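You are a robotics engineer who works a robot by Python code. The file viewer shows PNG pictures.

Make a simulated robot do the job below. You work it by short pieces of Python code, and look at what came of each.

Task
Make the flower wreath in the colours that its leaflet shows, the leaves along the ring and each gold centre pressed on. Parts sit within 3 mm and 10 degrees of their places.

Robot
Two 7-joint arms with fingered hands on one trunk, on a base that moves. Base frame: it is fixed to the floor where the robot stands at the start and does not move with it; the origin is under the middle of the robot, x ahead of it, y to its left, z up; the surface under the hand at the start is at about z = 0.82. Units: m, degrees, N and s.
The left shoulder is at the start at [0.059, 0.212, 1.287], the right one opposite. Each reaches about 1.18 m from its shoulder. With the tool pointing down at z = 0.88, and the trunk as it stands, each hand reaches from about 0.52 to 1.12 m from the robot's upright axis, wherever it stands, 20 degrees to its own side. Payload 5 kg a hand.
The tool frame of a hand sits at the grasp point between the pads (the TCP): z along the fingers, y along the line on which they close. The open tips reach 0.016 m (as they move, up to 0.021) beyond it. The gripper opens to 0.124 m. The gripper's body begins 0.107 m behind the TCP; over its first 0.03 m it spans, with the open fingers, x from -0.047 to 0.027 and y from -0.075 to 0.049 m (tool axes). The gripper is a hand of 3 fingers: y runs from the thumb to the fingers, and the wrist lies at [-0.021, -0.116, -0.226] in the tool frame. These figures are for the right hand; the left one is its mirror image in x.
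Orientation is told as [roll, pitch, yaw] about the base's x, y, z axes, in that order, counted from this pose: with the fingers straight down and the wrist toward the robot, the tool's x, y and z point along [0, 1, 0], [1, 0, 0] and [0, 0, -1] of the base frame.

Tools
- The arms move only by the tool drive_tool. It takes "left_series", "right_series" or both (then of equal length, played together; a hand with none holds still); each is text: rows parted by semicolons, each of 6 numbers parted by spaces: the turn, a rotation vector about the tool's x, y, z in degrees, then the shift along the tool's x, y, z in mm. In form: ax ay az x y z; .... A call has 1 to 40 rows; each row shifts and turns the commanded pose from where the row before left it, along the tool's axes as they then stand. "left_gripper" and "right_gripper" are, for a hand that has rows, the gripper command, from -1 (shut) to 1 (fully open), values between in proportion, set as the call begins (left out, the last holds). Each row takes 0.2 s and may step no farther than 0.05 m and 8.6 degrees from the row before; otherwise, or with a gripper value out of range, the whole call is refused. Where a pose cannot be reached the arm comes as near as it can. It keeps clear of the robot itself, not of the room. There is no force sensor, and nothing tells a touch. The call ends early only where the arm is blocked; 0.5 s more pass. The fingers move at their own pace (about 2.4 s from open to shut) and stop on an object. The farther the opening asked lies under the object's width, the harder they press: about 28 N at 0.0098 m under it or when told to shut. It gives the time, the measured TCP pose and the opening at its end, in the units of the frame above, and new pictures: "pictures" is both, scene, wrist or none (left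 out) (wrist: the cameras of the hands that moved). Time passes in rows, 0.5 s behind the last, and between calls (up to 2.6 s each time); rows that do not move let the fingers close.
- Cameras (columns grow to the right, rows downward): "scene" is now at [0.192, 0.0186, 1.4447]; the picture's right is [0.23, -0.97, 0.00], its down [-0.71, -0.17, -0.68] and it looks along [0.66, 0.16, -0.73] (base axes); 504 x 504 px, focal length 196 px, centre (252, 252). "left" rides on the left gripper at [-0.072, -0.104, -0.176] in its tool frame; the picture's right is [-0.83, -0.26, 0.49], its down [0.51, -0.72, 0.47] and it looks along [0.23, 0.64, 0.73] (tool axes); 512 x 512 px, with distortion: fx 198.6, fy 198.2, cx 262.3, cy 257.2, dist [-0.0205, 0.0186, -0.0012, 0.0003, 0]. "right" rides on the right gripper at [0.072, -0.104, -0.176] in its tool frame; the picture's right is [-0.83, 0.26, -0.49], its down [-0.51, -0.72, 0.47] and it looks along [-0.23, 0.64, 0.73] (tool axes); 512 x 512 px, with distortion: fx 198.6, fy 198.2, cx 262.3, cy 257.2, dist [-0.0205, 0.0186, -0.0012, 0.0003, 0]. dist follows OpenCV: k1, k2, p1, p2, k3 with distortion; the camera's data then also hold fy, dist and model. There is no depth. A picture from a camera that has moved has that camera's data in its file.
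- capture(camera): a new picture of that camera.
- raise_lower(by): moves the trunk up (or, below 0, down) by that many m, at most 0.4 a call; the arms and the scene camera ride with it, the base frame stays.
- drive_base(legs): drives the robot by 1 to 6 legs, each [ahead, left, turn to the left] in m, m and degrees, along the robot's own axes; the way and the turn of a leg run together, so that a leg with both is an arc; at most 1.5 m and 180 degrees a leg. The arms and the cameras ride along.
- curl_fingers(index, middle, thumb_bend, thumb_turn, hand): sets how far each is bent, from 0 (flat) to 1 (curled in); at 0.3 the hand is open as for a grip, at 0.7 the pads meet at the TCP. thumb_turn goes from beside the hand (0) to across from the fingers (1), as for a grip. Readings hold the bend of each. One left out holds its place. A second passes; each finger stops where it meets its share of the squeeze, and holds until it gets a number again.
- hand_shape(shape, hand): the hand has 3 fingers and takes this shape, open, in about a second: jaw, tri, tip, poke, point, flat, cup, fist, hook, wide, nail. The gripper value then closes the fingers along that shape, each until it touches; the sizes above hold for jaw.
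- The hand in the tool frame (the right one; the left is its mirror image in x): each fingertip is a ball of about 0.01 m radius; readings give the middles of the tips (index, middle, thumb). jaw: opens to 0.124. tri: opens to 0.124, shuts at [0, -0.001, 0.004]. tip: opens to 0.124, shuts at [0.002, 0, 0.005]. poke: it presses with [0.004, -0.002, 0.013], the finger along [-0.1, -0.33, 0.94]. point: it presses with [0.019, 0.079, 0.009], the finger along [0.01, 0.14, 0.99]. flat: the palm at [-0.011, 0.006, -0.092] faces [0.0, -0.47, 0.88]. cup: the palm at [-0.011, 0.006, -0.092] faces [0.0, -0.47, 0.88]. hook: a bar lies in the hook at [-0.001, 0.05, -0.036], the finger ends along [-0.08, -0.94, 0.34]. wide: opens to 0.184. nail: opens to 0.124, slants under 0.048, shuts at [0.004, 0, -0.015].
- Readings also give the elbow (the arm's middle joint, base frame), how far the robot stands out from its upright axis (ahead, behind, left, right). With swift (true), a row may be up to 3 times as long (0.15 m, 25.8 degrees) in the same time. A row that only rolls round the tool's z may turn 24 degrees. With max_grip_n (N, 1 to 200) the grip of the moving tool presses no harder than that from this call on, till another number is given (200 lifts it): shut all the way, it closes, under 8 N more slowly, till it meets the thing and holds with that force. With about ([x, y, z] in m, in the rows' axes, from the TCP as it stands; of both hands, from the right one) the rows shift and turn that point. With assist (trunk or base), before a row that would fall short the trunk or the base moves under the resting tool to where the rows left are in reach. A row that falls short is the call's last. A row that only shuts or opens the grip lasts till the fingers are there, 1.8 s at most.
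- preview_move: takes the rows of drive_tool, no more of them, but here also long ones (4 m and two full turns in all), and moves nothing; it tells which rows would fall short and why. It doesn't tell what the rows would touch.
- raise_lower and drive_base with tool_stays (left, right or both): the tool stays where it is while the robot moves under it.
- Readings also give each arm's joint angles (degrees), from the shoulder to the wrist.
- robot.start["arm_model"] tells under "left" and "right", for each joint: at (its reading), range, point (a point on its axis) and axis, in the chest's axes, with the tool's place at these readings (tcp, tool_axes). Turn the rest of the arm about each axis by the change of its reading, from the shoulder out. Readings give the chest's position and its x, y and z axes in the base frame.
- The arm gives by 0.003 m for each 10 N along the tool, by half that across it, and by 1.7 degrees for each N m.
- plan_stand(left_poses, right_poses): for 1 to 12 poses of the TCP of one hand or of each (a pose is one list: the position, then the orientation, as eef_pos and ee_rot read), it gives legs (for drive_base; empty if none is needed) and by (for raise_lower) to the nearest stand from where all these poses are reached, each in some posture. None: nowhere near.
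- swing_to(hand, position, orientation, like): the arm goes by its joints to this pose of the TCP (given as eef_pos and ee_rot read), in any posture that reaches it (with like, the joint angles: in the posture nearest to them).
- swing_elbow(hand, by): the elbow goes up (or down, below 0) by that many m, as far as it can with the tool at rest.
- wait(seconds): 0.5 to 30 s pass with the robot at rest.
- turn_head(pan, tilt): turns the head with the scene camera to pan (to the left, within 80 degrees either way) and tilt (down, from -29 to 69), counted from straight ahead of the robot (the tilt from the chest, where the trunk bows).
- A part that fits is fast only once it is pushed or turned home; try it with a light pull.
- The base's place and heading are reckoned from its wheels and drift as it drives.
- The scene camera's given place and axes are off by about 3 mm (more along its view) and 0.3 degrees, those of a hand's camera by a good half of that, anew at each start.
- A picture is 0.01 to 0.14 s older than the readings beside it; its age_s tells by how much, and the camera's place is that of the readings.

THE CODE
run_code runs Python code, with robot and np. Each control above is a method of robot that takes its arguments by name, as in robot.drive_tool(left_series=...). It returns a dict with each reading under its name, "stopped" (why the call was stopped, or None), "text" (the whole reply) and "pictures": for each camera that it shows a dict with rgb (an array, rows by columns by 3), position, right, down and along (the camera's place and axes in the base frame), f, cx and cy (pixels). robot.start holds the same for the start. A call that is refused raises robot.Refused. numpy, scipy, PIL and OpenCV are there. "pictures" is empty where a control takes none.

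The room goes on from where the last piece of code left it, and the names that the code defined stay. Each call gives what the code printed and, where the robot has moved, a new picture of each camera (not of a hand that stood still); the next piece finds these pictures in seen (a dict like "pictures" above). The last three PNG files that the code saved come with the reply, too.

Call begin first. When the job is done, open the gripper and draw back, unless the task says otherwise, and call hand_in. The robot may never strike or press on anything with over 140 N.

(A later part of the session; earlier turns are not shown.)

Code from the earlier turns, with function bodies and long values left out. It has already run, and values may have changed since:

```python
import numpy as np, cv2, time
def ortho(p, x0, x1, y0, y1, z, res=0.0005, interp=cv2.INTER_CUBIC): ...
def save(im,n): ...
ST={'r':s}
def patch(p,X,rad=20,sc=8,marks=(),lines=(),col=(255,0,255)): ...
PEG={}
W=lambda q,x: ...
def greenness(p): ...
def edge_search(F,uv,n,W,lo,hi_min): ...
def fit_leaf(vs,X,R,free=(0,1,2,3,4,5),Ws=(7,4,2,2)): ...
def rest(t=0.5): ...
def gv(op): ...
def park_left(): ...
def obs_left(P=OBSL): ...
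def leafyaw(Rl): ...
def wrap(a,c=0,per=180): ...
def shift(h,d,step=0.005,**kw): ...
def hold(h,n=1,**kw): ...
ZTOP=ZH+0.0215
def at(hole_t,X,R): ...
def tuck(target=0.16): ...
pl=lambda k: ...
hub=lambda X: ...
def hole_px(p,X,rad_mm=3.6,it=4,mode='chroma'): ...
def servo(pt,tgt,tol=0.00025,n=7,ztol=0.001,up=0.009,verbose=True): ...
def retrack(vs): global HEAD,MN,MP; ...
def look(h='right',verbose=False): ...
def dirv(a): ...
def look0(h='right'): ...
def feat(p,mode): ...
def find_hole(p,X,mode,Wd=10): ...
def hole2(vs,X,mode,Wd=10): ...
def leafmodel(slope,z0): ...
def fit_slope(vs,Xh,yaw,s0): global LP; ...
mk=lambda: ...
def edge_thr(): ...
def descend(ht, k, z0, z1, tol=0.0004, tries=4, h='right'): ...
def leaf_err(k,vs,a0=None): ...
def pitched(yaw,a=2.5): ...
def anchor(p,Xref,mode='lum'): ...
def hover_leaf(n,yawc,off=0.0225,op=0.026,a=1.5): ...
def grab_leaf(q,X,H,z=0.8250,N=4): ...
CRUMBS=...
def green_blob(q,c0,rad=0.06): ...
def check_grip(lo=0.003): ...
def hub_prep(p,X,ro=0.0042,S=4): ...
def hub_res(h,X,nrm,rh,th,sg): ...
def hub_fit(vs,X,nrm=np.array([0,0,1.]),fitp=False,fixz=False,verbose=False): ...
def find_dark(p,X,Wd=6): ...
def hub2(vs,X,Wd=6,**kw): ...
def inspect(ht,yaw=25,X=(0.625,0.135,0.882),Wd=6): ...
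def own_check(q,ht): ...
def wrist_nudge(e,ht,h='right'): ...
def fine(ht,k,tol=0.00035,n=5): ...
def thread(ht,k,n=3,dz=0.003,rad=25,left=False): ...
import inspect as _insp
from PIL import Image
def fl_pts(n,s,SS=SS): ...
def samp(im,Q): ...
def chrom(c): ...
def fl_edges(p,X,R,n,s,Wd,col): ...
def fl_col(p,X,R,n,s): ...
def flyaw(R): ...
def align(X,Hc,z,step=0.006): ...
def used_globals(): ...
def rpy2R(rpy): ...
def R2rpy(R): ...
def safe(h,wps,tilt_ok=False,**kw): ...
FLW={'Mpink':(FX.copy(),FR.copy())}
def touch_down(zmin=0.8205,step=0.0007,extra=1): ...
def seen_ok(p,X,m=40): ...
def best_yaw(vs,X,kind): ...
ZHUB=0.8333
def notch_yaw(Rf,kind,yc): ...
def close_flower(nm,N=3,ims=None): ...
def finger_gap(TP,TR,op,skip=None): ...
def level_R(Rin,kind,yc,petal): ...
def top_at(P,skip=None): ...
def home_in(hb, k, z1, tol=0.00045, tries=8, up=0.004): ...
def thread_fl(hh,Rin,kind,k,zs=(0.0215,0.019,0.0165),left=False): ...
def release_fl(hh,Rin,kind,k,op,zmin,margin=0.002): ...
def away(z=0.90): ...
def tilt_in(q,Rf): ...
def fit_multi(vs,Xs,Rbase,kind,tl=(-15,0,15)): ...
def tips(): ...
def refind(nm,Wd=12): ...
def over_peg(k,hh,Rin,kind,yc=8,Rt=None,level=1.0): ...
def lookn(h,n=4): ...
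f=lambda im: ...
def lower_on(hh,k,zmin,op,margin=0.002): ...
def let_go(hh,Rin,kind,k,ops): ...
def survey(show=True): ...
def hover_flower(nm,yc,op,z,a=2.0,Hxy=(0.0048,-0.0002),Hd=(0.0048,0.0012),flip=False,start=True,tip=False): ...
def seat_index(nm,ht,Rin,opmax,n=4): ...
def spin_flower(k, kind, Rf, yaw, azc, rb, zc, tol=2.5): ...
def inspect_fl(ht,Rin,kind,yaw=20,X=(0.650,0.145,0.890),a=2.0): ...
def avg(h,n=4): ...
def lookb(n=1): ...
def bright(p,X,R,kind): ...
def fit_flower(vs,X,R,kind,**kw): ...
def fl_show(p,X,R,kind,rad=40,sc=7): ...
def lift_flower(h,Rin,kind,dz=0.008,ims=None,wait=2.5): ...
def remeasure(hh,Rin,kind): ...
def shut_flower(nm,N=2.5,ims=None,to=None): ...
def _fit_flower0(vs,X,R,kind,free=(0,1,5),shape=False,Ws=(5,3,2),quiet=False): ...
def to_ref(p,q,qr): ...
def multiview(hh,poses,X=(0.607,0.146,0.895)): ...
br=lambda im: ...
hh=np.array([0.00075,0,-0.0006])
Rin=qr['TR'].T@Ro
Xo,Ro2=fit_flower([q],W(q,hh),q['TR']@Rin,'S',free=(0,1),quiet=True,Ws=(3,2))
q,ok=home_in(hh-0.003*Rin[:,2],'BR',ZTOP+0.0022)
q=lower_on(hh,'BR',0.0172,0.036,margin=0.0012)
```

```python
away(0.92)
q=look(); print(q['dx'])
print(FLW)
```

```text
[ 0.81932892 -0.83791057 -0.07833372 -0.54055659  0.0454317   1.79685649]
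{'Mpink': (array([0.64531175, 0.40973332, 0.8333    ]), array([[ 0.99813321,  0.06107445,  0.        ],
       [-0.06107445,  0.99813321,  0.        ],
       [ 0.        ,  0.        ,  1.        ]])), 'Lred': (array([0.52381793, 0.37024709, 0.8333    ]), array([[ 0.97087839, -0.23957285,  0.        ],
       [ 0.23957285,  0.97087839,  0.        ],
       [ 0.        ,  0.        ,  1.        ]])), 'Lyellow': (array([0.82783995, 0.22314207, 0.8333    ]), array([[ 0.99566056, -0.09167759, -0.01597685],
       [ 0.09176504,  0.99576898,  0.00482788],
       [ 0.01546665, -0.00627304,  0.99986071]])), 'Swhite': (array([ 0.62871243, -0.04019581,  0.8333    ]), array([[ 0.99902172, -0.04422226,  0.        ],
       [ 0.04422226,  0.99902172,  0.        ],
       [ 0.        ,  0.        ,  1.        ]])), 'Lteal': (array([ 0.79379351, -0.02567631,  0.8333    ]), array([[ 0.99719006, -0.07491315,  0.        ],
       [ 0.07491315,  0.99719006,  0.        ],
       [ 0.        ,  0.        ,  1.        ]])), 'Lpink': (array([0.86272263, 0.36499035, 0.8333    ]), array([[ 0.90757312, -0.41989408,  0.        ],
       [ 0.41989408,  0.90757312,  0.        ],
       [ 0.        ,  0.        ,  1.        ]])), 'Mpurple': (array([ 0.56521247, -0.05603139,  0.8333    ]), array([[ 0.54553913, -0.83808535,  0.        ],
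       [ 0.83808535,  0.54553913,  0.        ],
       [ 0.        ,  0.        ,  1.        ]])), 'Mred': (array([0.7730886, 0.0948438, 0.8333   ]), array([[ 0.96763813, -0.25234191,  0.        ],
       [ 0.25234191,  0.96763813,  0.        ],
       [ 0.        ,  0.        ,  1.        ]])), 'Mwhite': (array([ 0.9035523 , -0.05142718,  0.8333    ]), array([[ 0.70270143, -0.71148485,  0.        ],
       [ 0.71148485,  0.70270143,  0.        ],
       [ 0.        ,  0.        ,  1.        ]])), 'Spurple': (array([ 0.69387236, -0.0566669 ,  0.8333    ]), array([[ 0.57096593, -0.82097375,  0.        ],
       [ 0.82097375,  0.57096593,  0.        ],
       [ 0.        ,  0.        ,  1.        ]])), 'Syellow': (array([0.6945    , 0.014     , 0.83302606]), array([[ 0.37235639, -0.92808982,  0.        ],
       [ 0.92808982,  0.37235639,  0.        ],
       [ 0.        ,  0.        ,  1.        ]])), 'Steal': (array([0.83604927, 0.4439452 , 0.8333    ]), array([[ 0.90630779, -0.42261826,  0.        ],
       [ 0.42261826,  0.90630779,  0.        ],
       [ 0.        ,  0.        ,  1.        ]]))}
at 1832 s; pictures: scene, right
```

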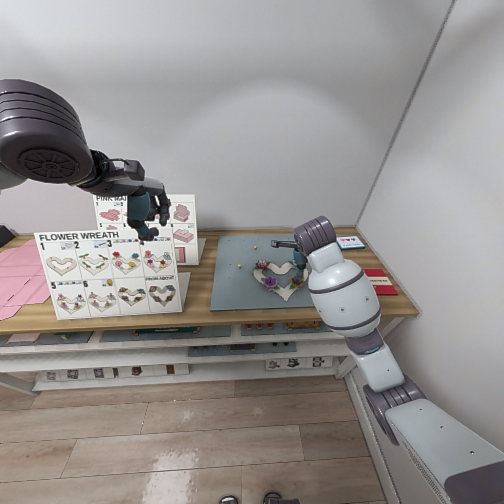

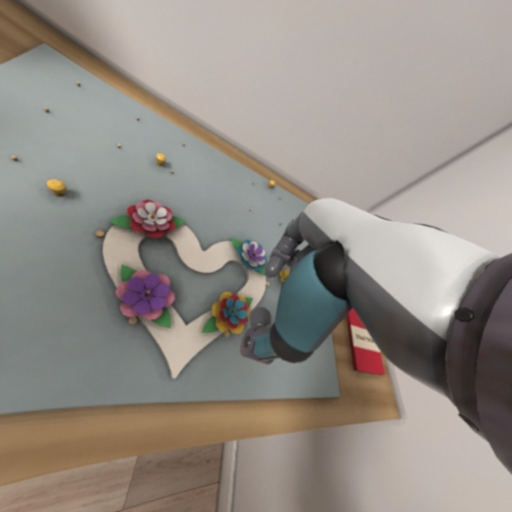

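```python
X=np.r_[FLW['Syellow'][0][:2],ZHUB]
for yaw in (50,-22,32):
    Rt=pitched(yaw,2.0); TP=X-Rt@np.array([0.0108 if yaw!=32 else 0.0048,0.001,-0.0023])
    print(yaw,TP.round(4),[round(1000*finger_gap(TP,Rt,o),1) for o in (0.036,0.02)])
print(CRUMBS)
```

```text
50 [0.7022 0.0064 0.831 ] [np.float64(-1.6), np.float64(-1.9)]
-22 [0.6896 0.0043 0.831 ] [np.float64(-1.6), np.float64(-1.9)]
32 [0.6963 0.0094 0.831 ] [np.float64(-1.6), np.float64(-1.9)]
[[ 0.891  0.12 ]
 [ 0.901  0.045]
 [ 0.822  0.035]
 [ 0.813  0.11 ]
 [ 0.831 -0.038]
 [ 0.741 -0.037]
 [ 0.666 -0.046]
 [ 0.91  -0.031]
 [ 0.615  0.377]
 [ 0.686  0.382]
 [ 0.773  0.406]
 [ 0.783  0.332]
 [ 0.791  0.259]
 [ 0.869  0.268]
 [ 0.85   0.415]]
at 1832 s; pictures: none, as the robot has not moved
```

```python
safe('right',[([0.69,0.004,0.92],pitched(-22,2.0),0.03),([0.6896,0.004,0.885],pitched(-22,2.0),0.02)],grip=gv(0.038)); rest(0.8)
q=lookb(3); print(q['n'],q['med'],q['dx'].round(1))
X,Rf=fit_flower([q],np.r_[FLW['Syellow'][0][:2],ZHUB],FLW['Syellow'][1],'S'); FLW['Syellow']=(X,Rf)
im=ortho(q,0.60,0.80,-0.08,0.12,ZHUB,res=0.0003)
save(np.hstack([im[:660],np.array(Image.fromarray(fl_show(q,X,Rf,'S',55,5)).resize((660,660)))]),'a.png')
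```

```text
right at [0.6923, 0.0044, 0.8868] [-0.1, -1.7, -22.2] op 0.0388 j [46.4, 20.7, -9.2, 105.3, 0.8, -94.2, 36.5] gaps 0.167 0.096 0.4
105 0.09178481609528327 [-0.7  1.8  0.4  0.4  0.1  0.7]
flower [694.69  14.36 833.3 ] rpy [ 0.   0.  68.6] [55] 0.1 edge [-0.02]
at 1836 s; pictures: scene, right, a.png
```

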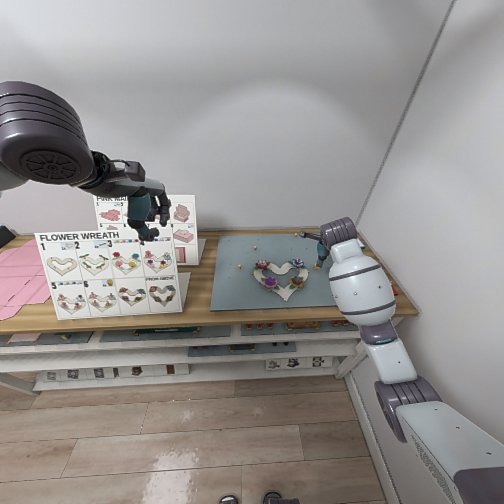

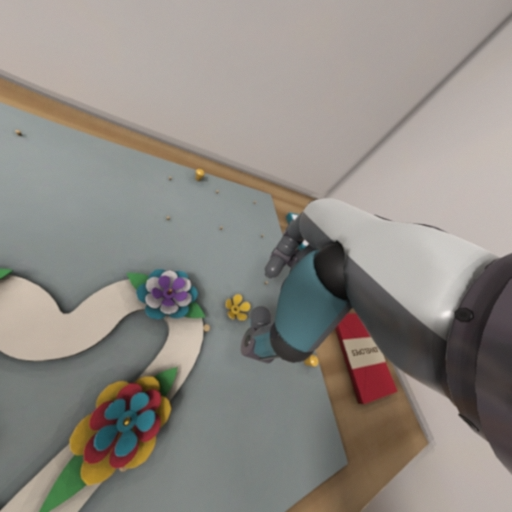

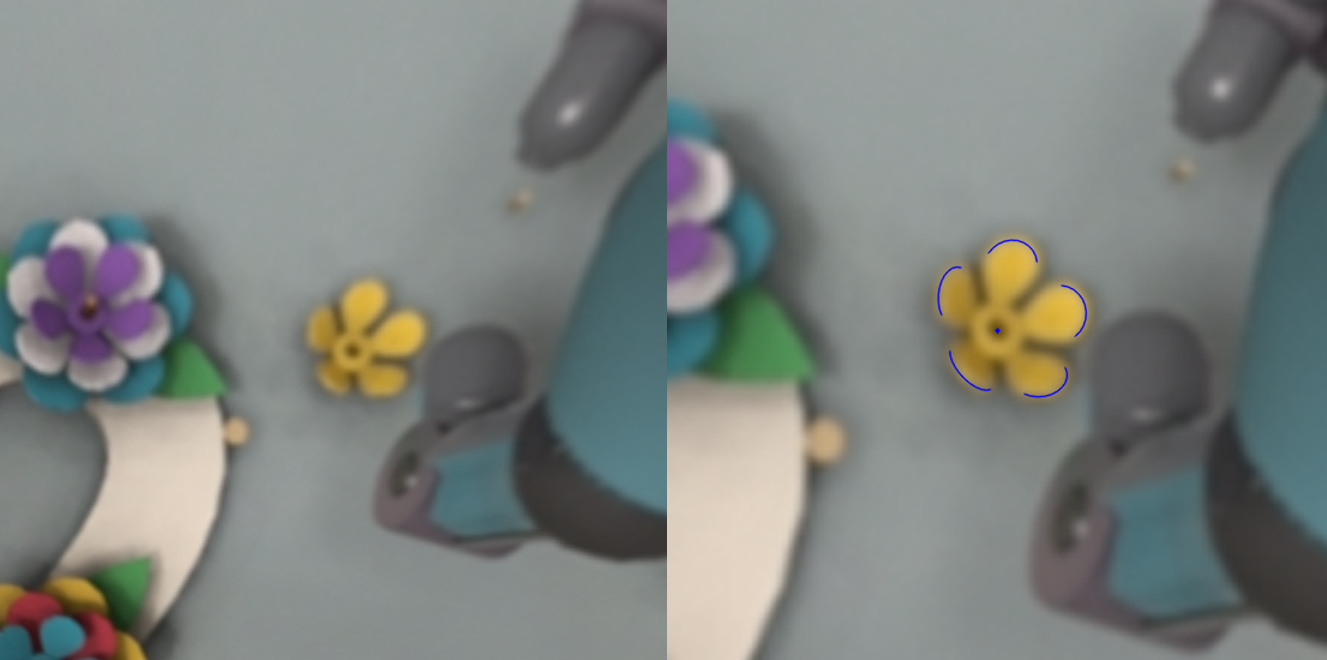

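```python
src_=_insp.getsource(hover_flower).replace('def hover_flower(','def hover_fl2(').replace('tip=False):','tip=False,dy=0):').replace("kind,yc+180*flip)-180*flip","kind,yc-dy+180*flip)-180*flip+dy").replace("if np.abs(t).max()>4.5: raise RuntimeError('tipped')","if np.abs(t).max()>4.5: print('TIPPED?')")
exec(src_)
q,ims=hover_fl2('Syellow',-22,0.038,0.831,Hxy=(0.0108,0.0012),Hd=(0.0108,0.0012),start=False,dy=18)
print(R2rpy(q['TR']))
```

```text
flower [694.86  12.8  833.3 ] rpy [ 0.   0.  68.2] [44] 0.08 edge [0.06]
0 hub [11.5 -0.5 13.3] z 0.8466 dyaw 0.4 | 0 hub [12.5  1.   5.6] z 0.8389 dyaw 0.3 | 0 hub [10.3  1.6  5.6] z 0.8389 dyaw -0.4 | 0 hub [10.6  1.1  2.8] z 0.8361 dyaw -0.1 | 0 hub [10.3  1.4  1.8] z 0.835 dyaw 0.3 | 0 hub [11.4  1.  -2.9] z 0.8304 dyaw -0.4 | 
tilt [-2.   2.7] [[4.5, 28.9, -15.4], [2.8, -30.3, -15.8]]
[ -0.09351927  -1.81928159 -21.59567522]
at 1845 s; pictures: scene, right, a.png
```

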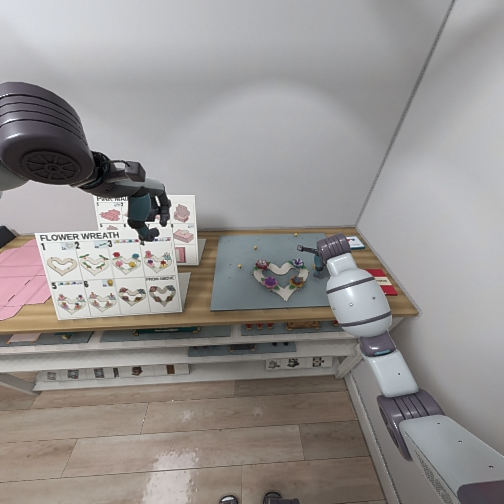

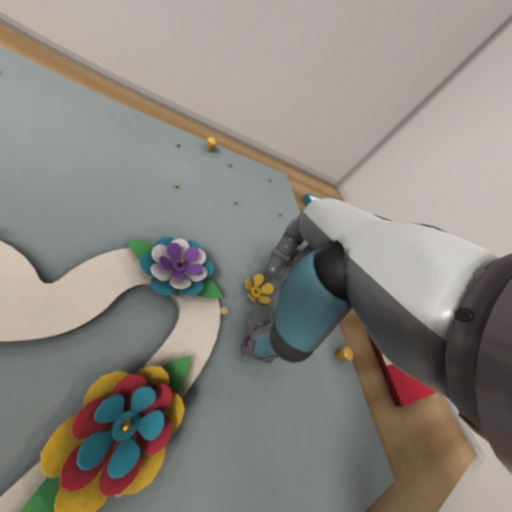

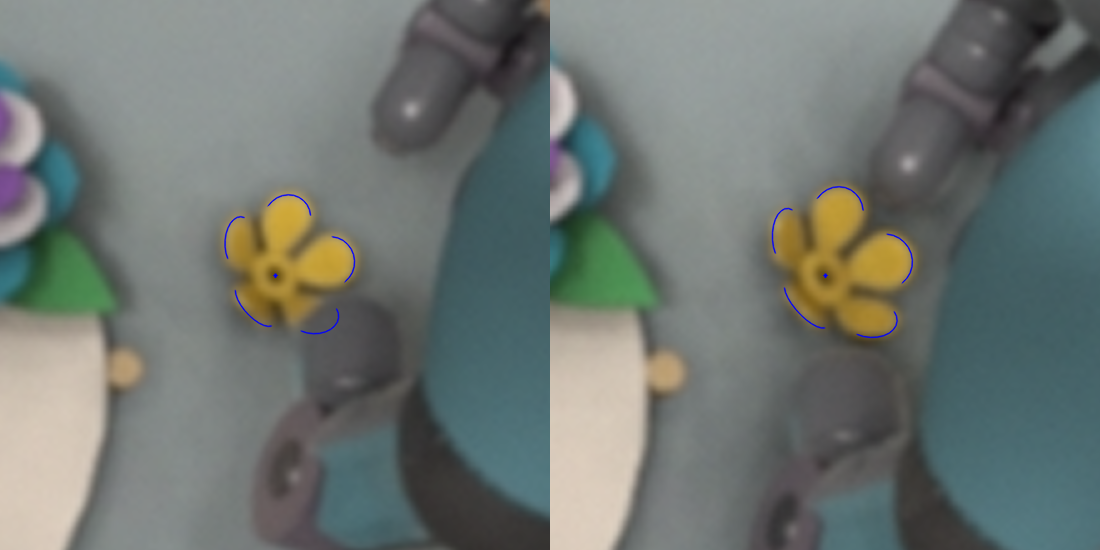

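```python
h,Rin,t=shut_flower('Syellow',2.5,ims,0.015)
```

```text
shut [[5.4, 15.9, -14.8], [2.8, -22.2, -15.9]] 0.0161
flower [693.54  15.58 833.3 ] rpy [ 5.5  0.9 66.4] [40] 0.12 edge [-0.31]
hub in tool [12.4 -1.9 -1.6] leans to index / to +x [5.5 0.7]
at 1848 s; pictures: scene, right, a.png
```

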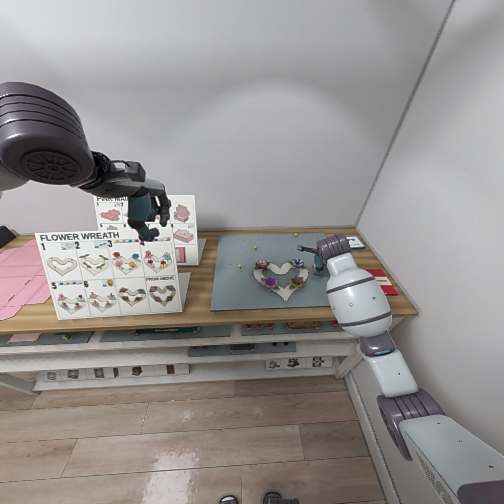

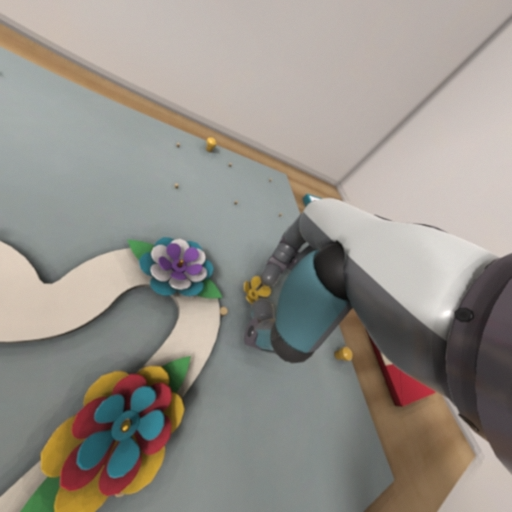

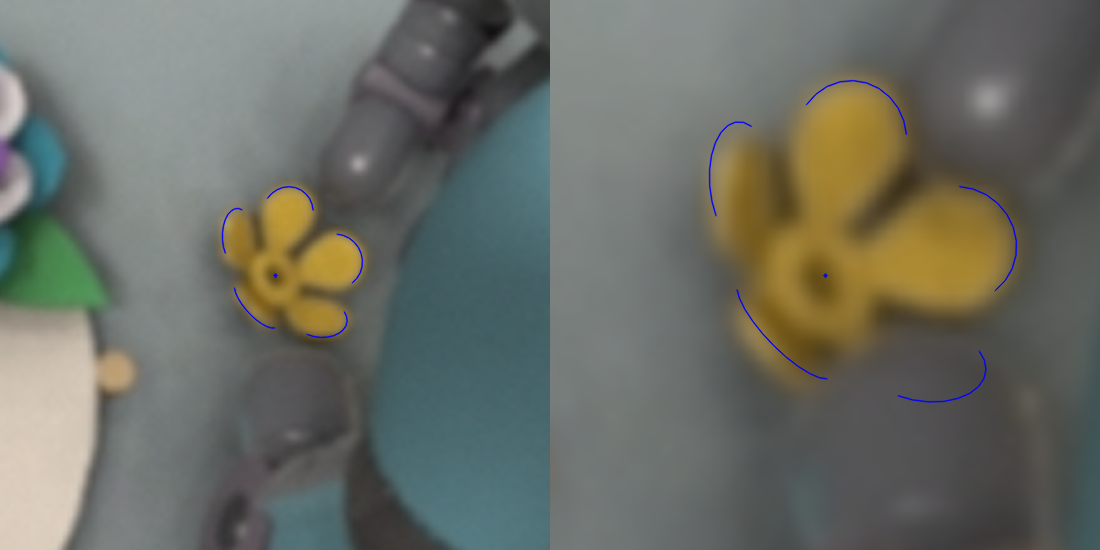

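```python
h2,Rin2=lift_flower(h,Rin,'S',0.008,ims,2.5)
```

```text
up [[4.2, 16.2, -14.3], [2.8, -22.2, -15.9]] 0.0161 [0.69, 0.0043, 0.8391]
flower [692.8   16.34 840.24] rpy [ 4.8 -0.3 66.1] [40] 0.12 edge [-0.28]
[12.7 -1.9 -1.6] [ 4.8 -0.5]
at 1852 s; pictures: scene, right, a.png
```

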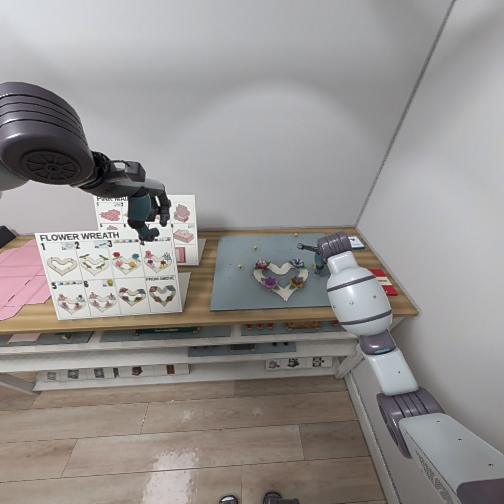

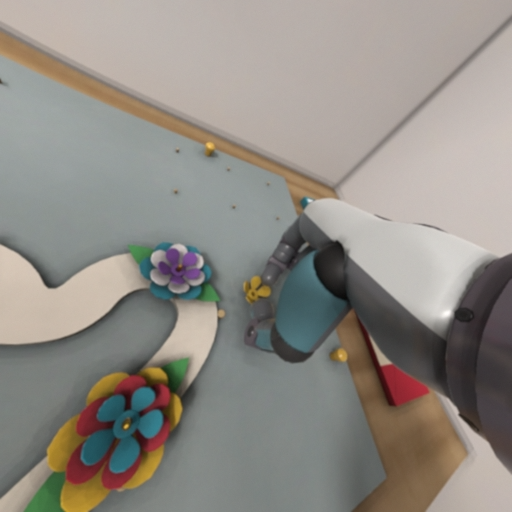

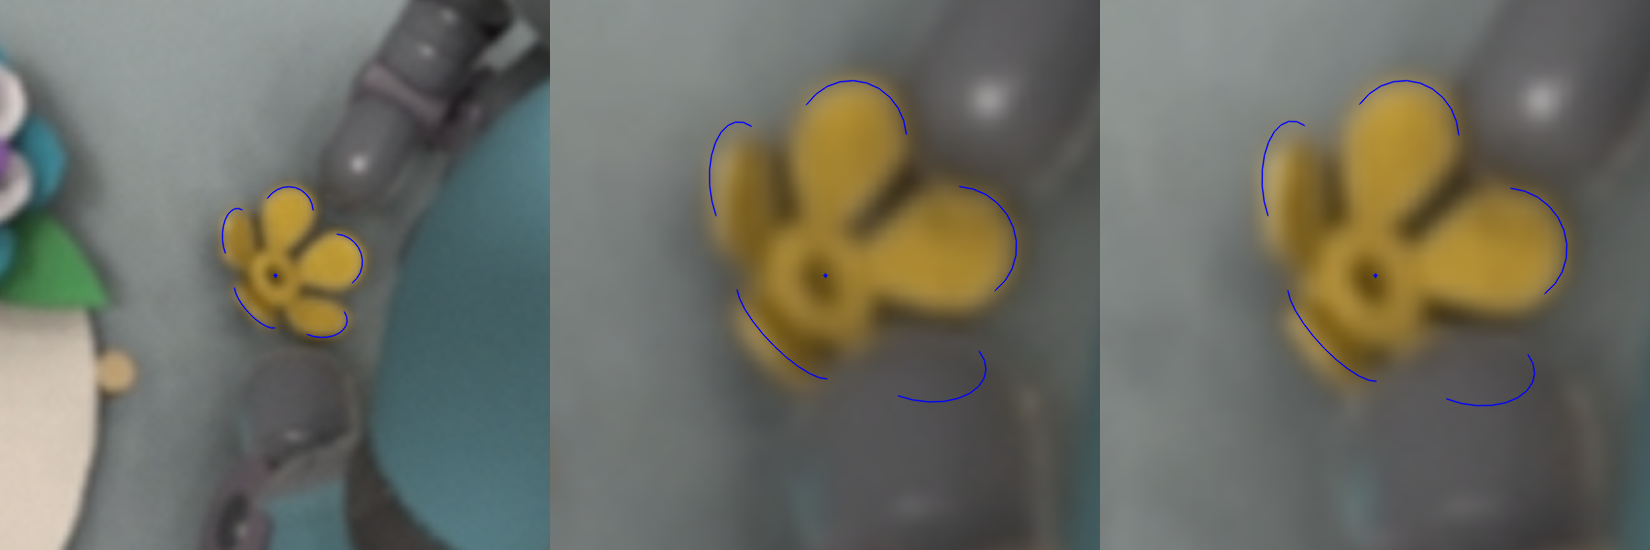

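```python
h3,Rin3=lift_flower(h2,Rin2,'S',0.012,ims,4.0)
hh,ho,Rin=inspect_fl(h3,Rin3,'S',yaw=28,X=(0.603,0.146,0.892))
```

```text
up [[4.2, 16.2, -14.3], [2.8, -22.2, -15.9]] 0.0161 [0.6913, 0.003, 0.8496]
flower [693.06  16.05 851.68] rpy [ 4.1 -1.1 68.3] [41] 0.15 edge [-0.26]
[12.4 -2.2 -1.6] [ 4.1 -1.1]
left at [0.6402, 0.2785, 0.8995] [0.1, -0.1, -24.8] op 0.0233 j [105.6, 31.2, -100.4, 100.5, 51.8, -50.8, 52.4] gaps 0.132 0.201 0.061
ring moved [-0.16 -0.12] [[-0.9, -0.1], [0.4, 0.1]] heading 6.65
flower [604.54 146.79 894.94] rpy [ -1.3  -0.3 118.1] [39, 41] 0.23 edge [-0.61 -0.64]
hub [605.16 147.61 893.65] rms 1.3  [[-53.0, -18.0, 90.0], [-17.0, -8.0, 74.0]]
122 162 0.04 0.05 hole in tool [13.29 -1.8  -0.73] outline [12.86 -2.68 -2.05]
flower [604.99 146.89 895.06] rpy [ -3.5   1.5 118.3] [39, 41] 0.21 edge [-0.94 -0.91]
hub [605.12 147.69 895.63] rms 1.6  [[-19.0, -71.0, 89.0], [-1.0, -34.0, 74.0]]
122 163 0.05 0.05 hole in tool [13.38 -1.74 -2.71] outline [12.74 -2.24 -2.17]
opening 0.0161
at 1869 s; pictures: scene, right, left, a.png, b.png
```

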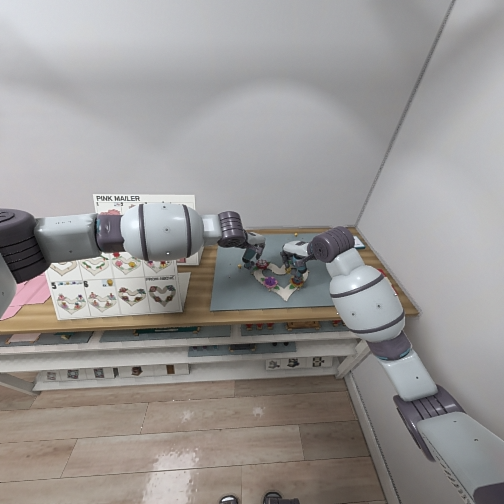

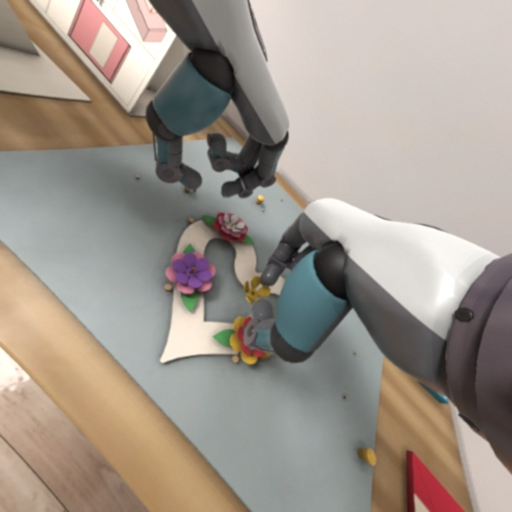

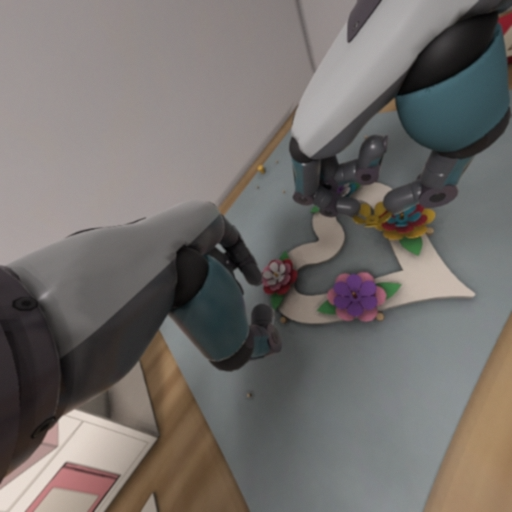

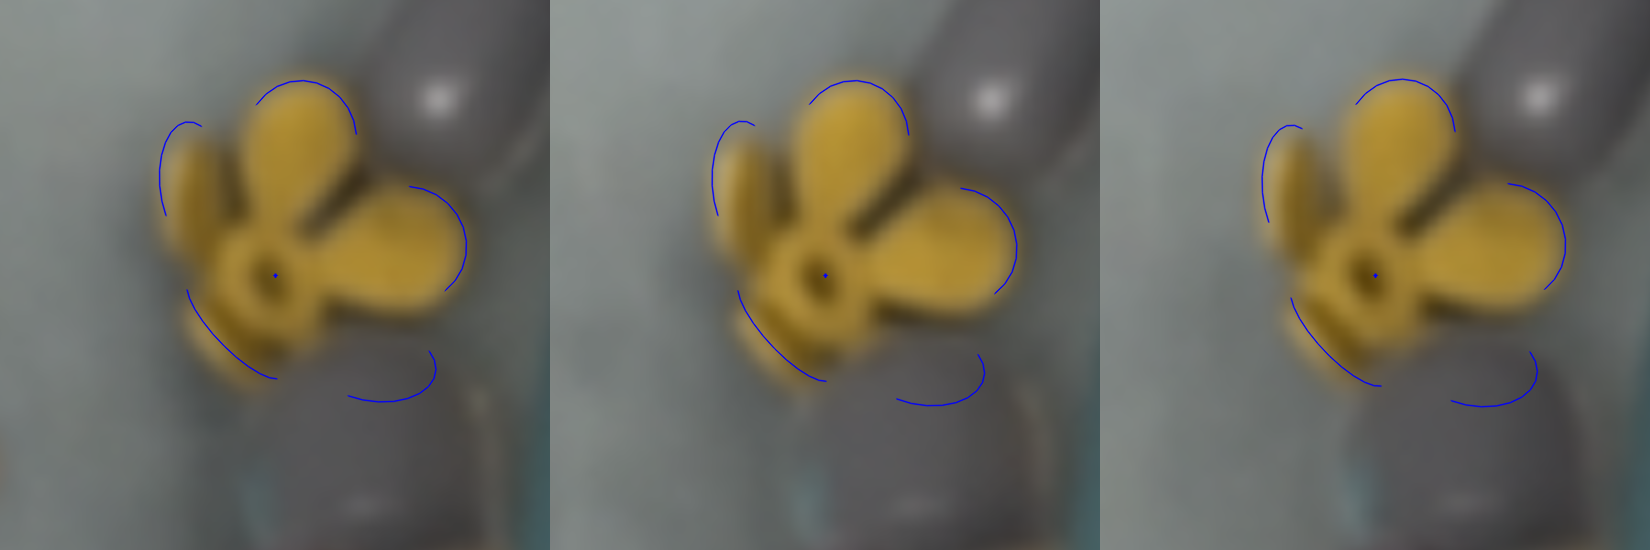

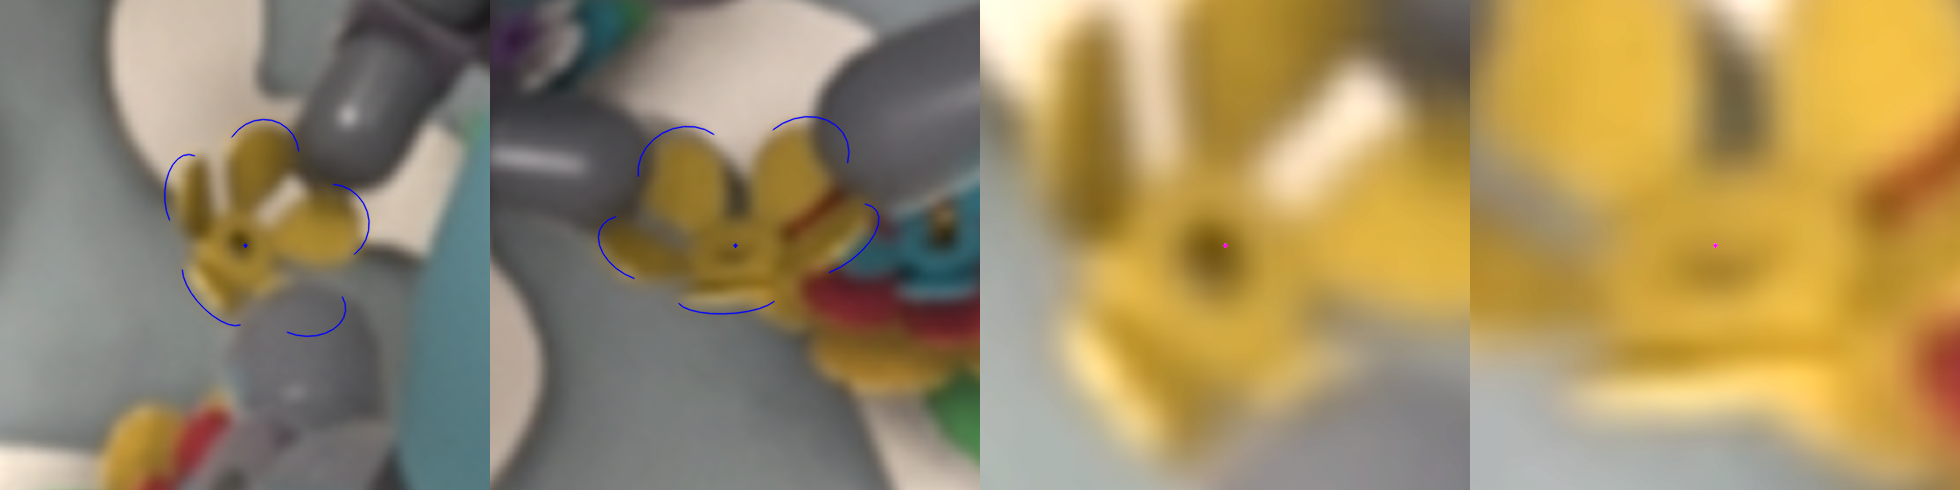

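```python
qr,LV,OV=multiview(hh,[(-8,0,42),(-14,0,48)],X=(0.615,0.150,0.897))
br=lambda im:np.clip(im*(150/np.mean(im)),0,255).astype(np.uint8)
Xh=W(qr,hh)
Xo,Ro=fit_flower(LV+OV,Xh,qr['TR']@Rin,'S',free=range(6)); print('outline',(qr['TR'].T@(Xo-qr['TP'])*1000).round(2))
save(np.vstack([np.hstack([fl_show(p,Xo,Ro,'S',30,8) for p in LV+OV[:1]]),np.hstack([br(patch(p,Xh,12,20,marks=[Xh])) for p in LV+OV[:1]])]),'b.png')
```

```text
[-7.6  0.1 41.4] 141 151 0.05 0.05 0.0161
tuck 0.105 -> 0.18
[-13.7   0.1  47.7] 151 144 0.06 0.05 0.0157
flower [605.34 146.49 893.98] rpy [  1.1  -7.3 121.6] [40, 48, 46, 39, 39, 39] 0.27 edge [-0.61 -0.4  -0.82 -0.27 -0.18 -0.44]
outline [12.22 -2.15 -1.08]
at 1874 s; pictures: scene, right, b.png
```

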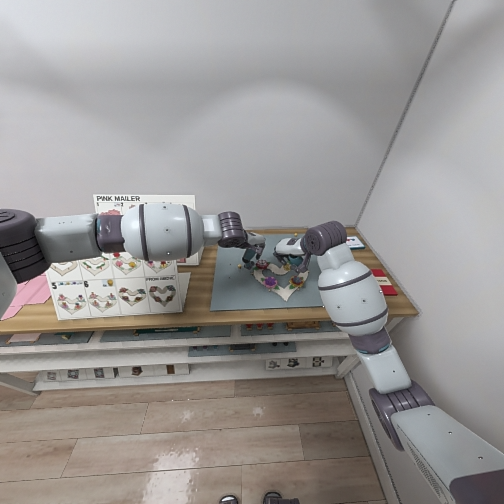

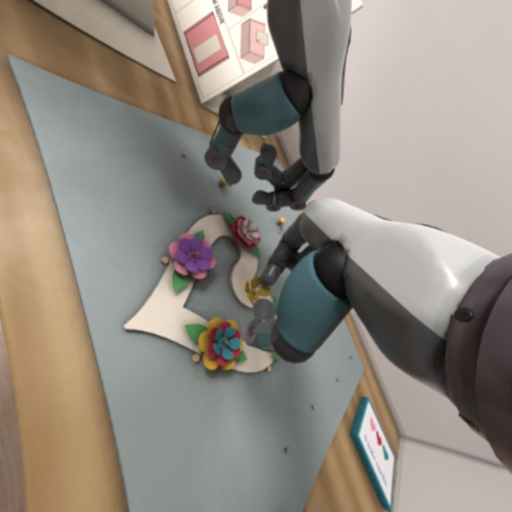

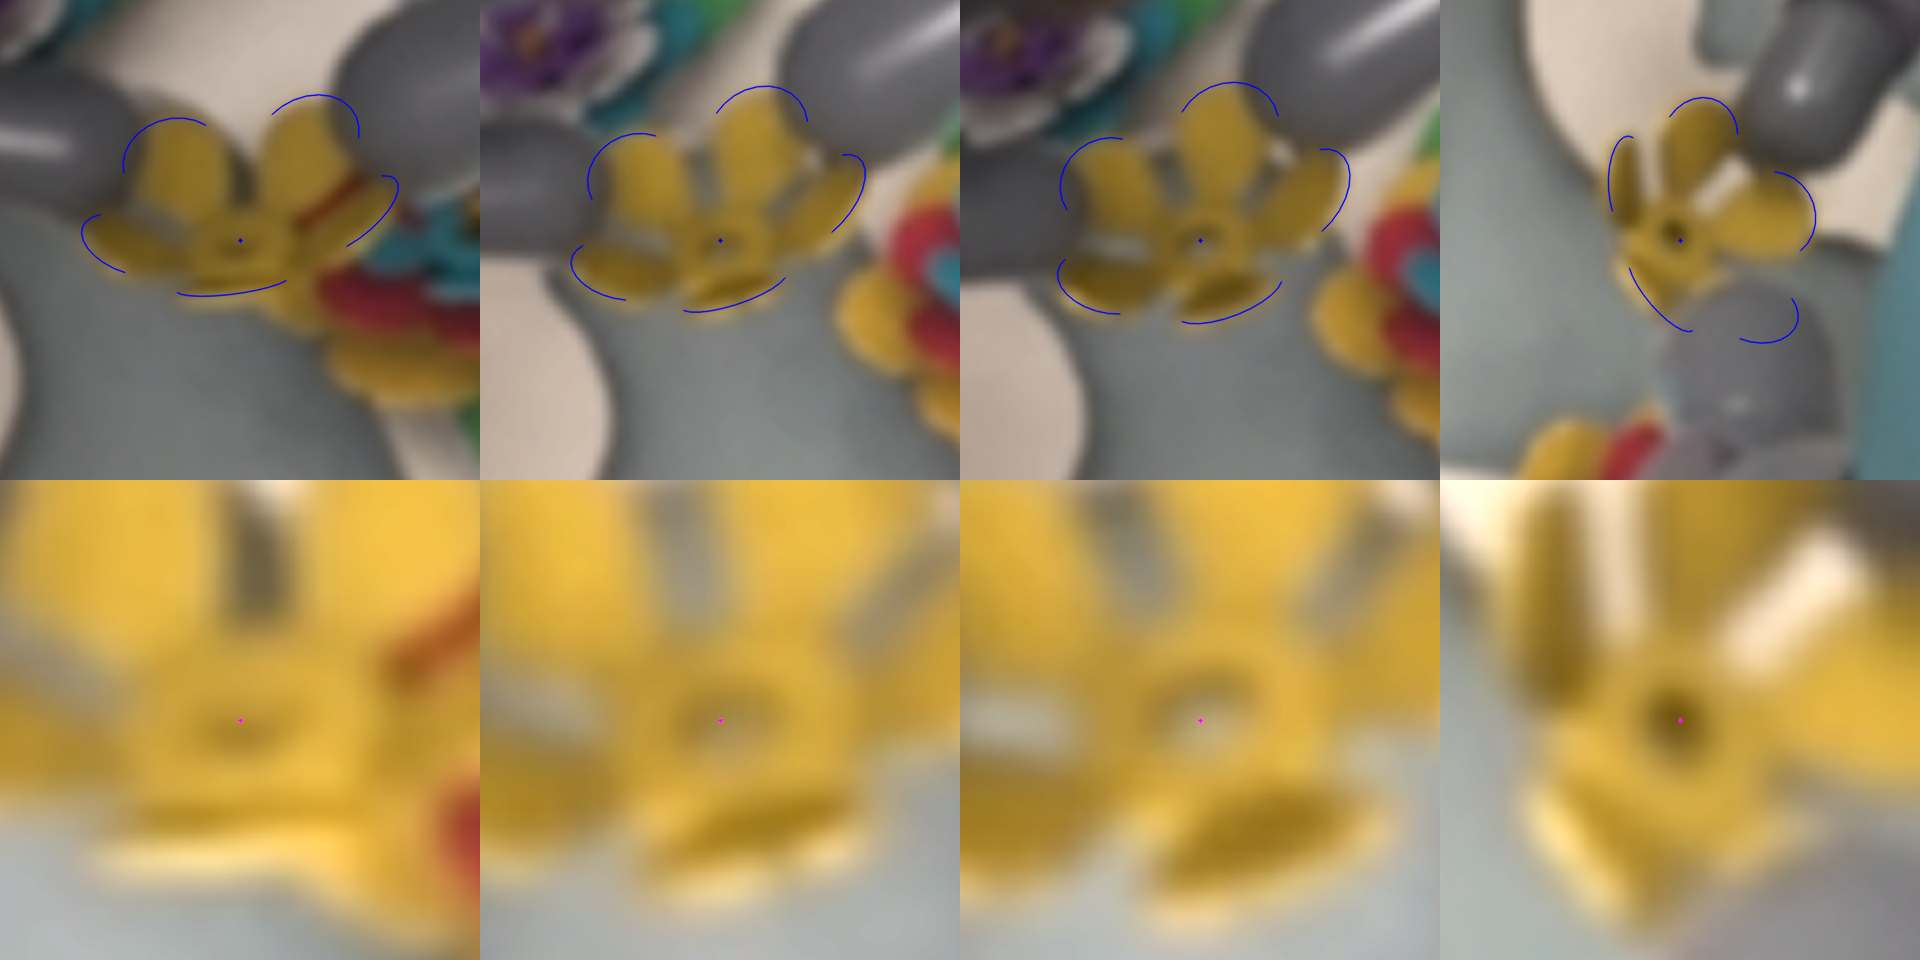

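```python
save(np.vstack([np.hstack([fl_show(p,Xo,Ro,'S',30,8) for p in OV]),np.hstack([br(patch(p,Xh,12,20,marks=[Xh])) for p in OV])]),'b.png')
print(tilt_in(qr,Ro), tips().round(1).tolist())
for a,b in zip(LV,OV):
    X1,R1=fit_flower([a,b],Xo,Ro,'S',free=range(6),quiet=True); print((qr['TR'].T@(X1-qr['TP'])*1000).round(2),tilt_in(qr,R1),round(flyaw(R1),1))
```

```text
[ 1.6 -7.2] [[4.2, 16.2, -14.3], [2.1, -22.2, -17.1]]
[12.6  -2.3  -1.96] [-3.4  0.6] 118.7
[12.76 -2.62 -2.16] [ 1.  -5.9] 119.8
[12.04 -2.22 -1.27] [ 1.9 -7.4] 122.2
at 1874 s; pictures: b.png
```

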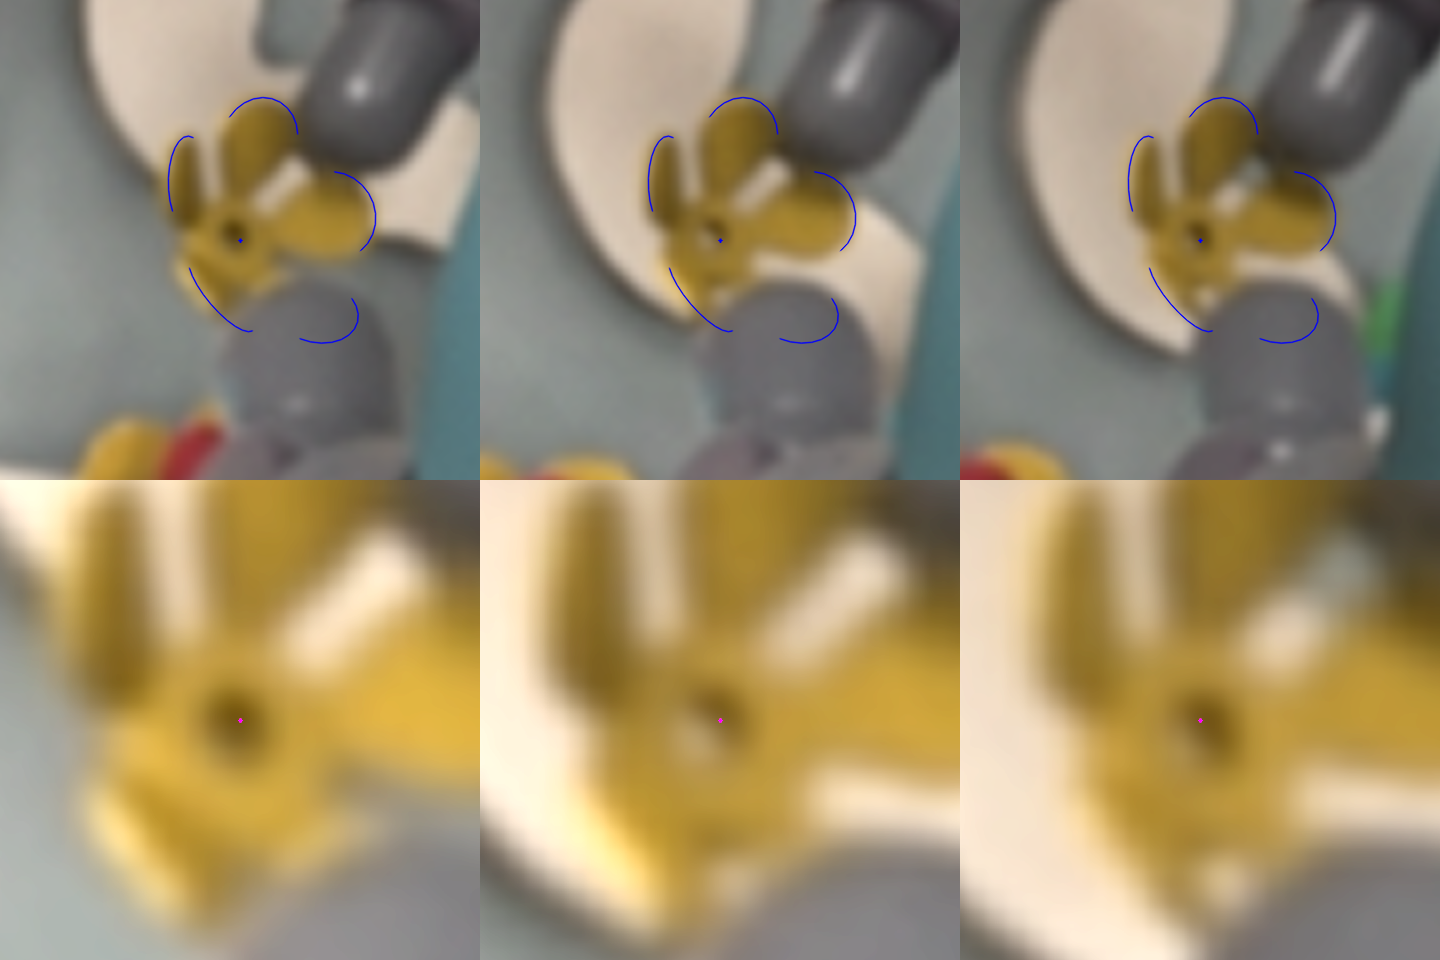

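```python
hh=np.array([0.0130,-0.0021,-0.0016]); Rin=qr['TR'].T@R1
safe('right',[(at(hh,(0.612,0.150,0.897),pitched(28,2)),pitched(28,2),0.02)],quiet=True)
q,ok=over_peg('BL',hh,Rin,'S',22,level=0.8); print(ok)
q=lookn('right')
Xo,Ro2=fit_flower([q],W(q,hh),q['TR']@Rin,'S',free=(0,1,3,4,5),Ws=(3,2)); print('outline-model',((Xo-W(q,hh))*1000).round(2), 'yaw',flyaw(Ro2),ST['r']['right_opening'])
save(np.hstack([fl_show(q,W(q,hh),q['TR']@Rin,'S',30,8),br(patch(q,W(q,hh),12,20,marks=[W(q,hh)]))]),'a.png')
```

```text
hand [-5.9 -3.5 20.4] finger gap at hub 20/17/14: [3.7, 0.7, -2.3]
left at [0.4595, 0.499, 1.169] [0.0, 0.0, 0.2] op 0.0233 j [127.3, 64.6, -89.3, 132.9, 70.9, -78.5, 63.9] gaps 0.226 0.469 0.129
right at [0.5951, 0.2012, 0.8838] [-5.9, -3.4, 20.1] op 0.0156 j [40.9, 12.8, -18.4, 117.2, 7.9, -90.4, 8.6] gaps 0.238 0.113 0.249
  hole seen vs model [-0.72  0.39  0.  ] 0.0156
False
flower [585.94 211.34 868.71] rpy [  0.8  -0.5 112.9] [41] 0.12 edge [0.09]
outline-model [-0.7   0.28  0.  ] yaw 112.88998936731147 0.0156
at 1886 s; pictures: scene, right, left, a.png
```

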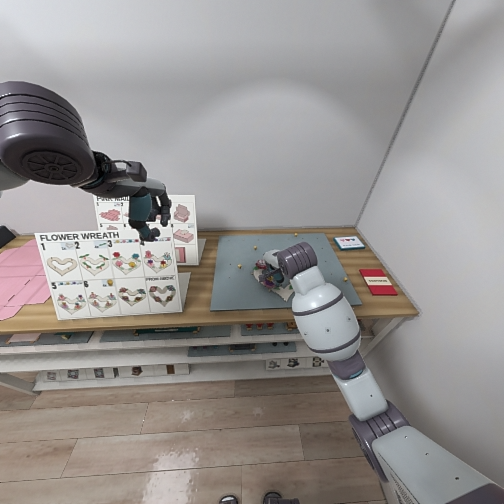

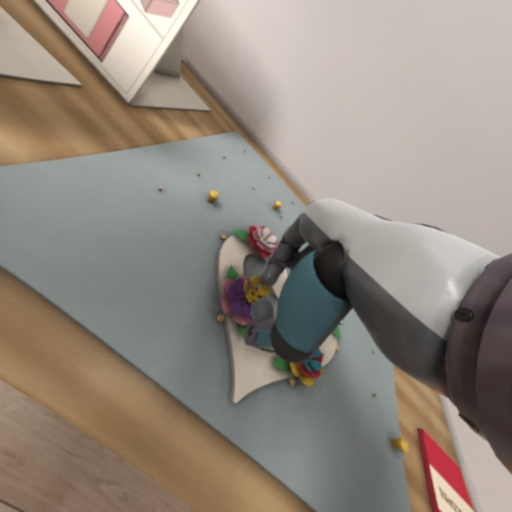

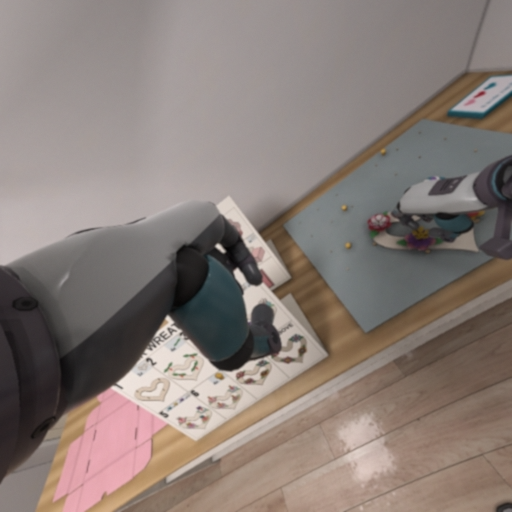

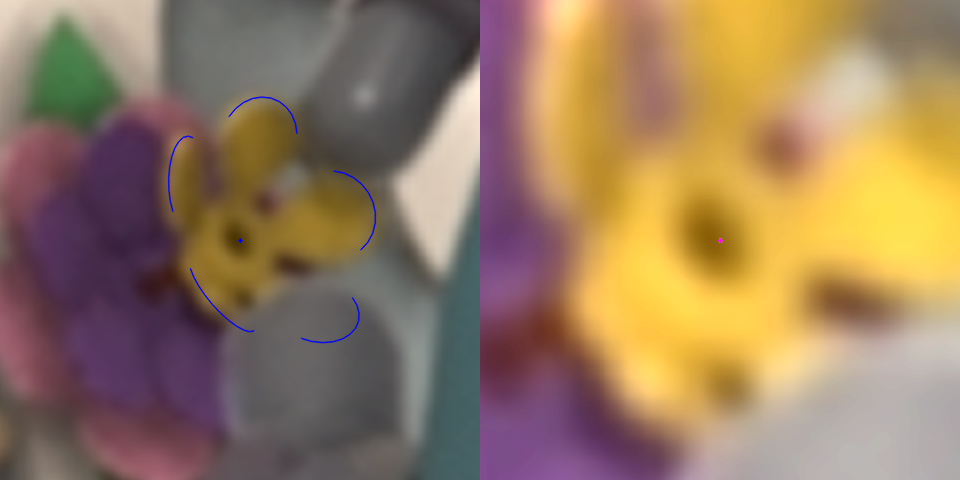

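```python
Xq=hub_fit([q],W(q,hh),nrm=q['TR']@Rin[:,2],fixz=True); d=q['TR'].T@(Xq-W(q,hh)); print((d*1000).round(2))
hh=hh+0.7*d; print(hh)
q,ok=home_in(hh-0.003*Rin[:,2],'BL',ZTOP+0.0022); print(ok)
if ok: q=thread_fl(hh,Rin,'S','BL',zs=(0.0238,0.0212,0.0195))
```

```text
[ 0.6  -0.55 -0.09]
[ 0.01342306 -0.0024881  -0.00166607]
[[0.8, 0.5, 30.6], [0.2, -0.4, 29.2], [0.3, -0.4, 28.3], [-0.8, -0.4, 27.3], [0.2, 0.6, 25.4], [0.1, -0.2, 24.1]]
True
model-peg [-0.22  0.42 23.66] outline-model [-0.27 -0.04  0.  ] 0.0156
model-peg [-0.1   0.27 21.99] outline-model [-0.31 -0.02  0.  ] 0.0156
model-peg [-0.2   0.3  20.04] outline-model [-0.26 -0.07  0.  ] 0.0156
at 1895 s; pictures: scene, right, a.png
```

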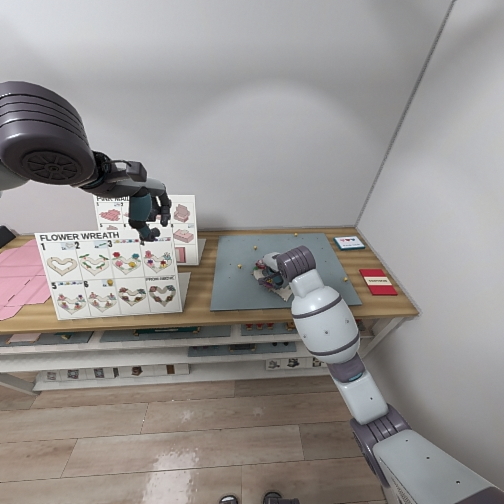

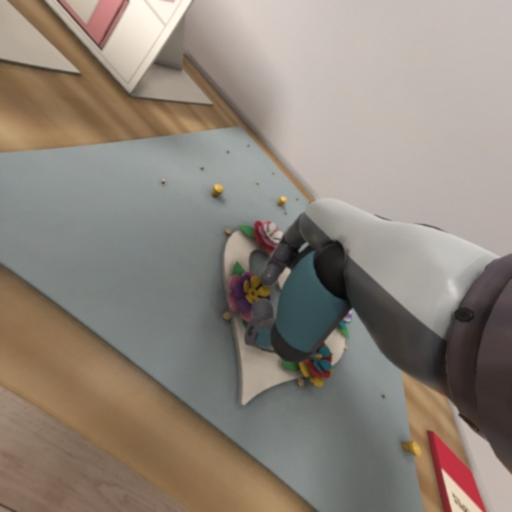

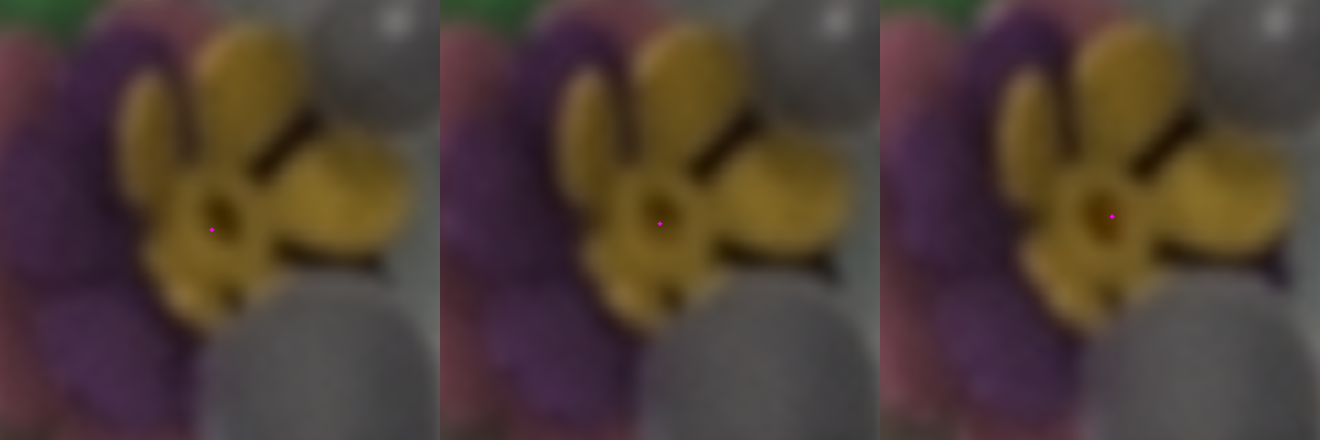

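```python
q=lower_on(hh,'BL',0.0172,0.036,margin=0.0012)
free=let_go(hh,Rin,'S','BL',(0.024,0.032,0.040))
```

```text
release at [-0.   0.2 16.1] finger gap 0.1
flower [587.02 212.14 851.14] rpy [-1.000e-01  2.400e+00  1.106e+02] [44] 0.12 edge [-0.12]
op 0.0236 seat offset [0.2 0.2 0. ] tilt 2.4 ring dx [-0.4 -0.8 -0.   0.5 -0.3 -0.5]
flower [587.1  212.13 851.14] rpy [ -0.5   2.  110.9] [50] 0.09 edge [-0.07]
op 0.0319 seat offset [0.2 0.2 0. ] tilt 2.0 ring dx [-0.4 -0.8  0.   0.6 -0.3 -0.6]
flower [587.07 211.98 851.14] rpy [ -0.6   1.9 111.9] [55] 0.1 edge [0.]
op 0.0396 seat offset [0.2 0.1 0. ] tilt 2.0 ring dx [-0.4 -0.8  0.   0.6 -0.3 -0.5]
free
at 1902 s; pictures: scene, right, b.png
```

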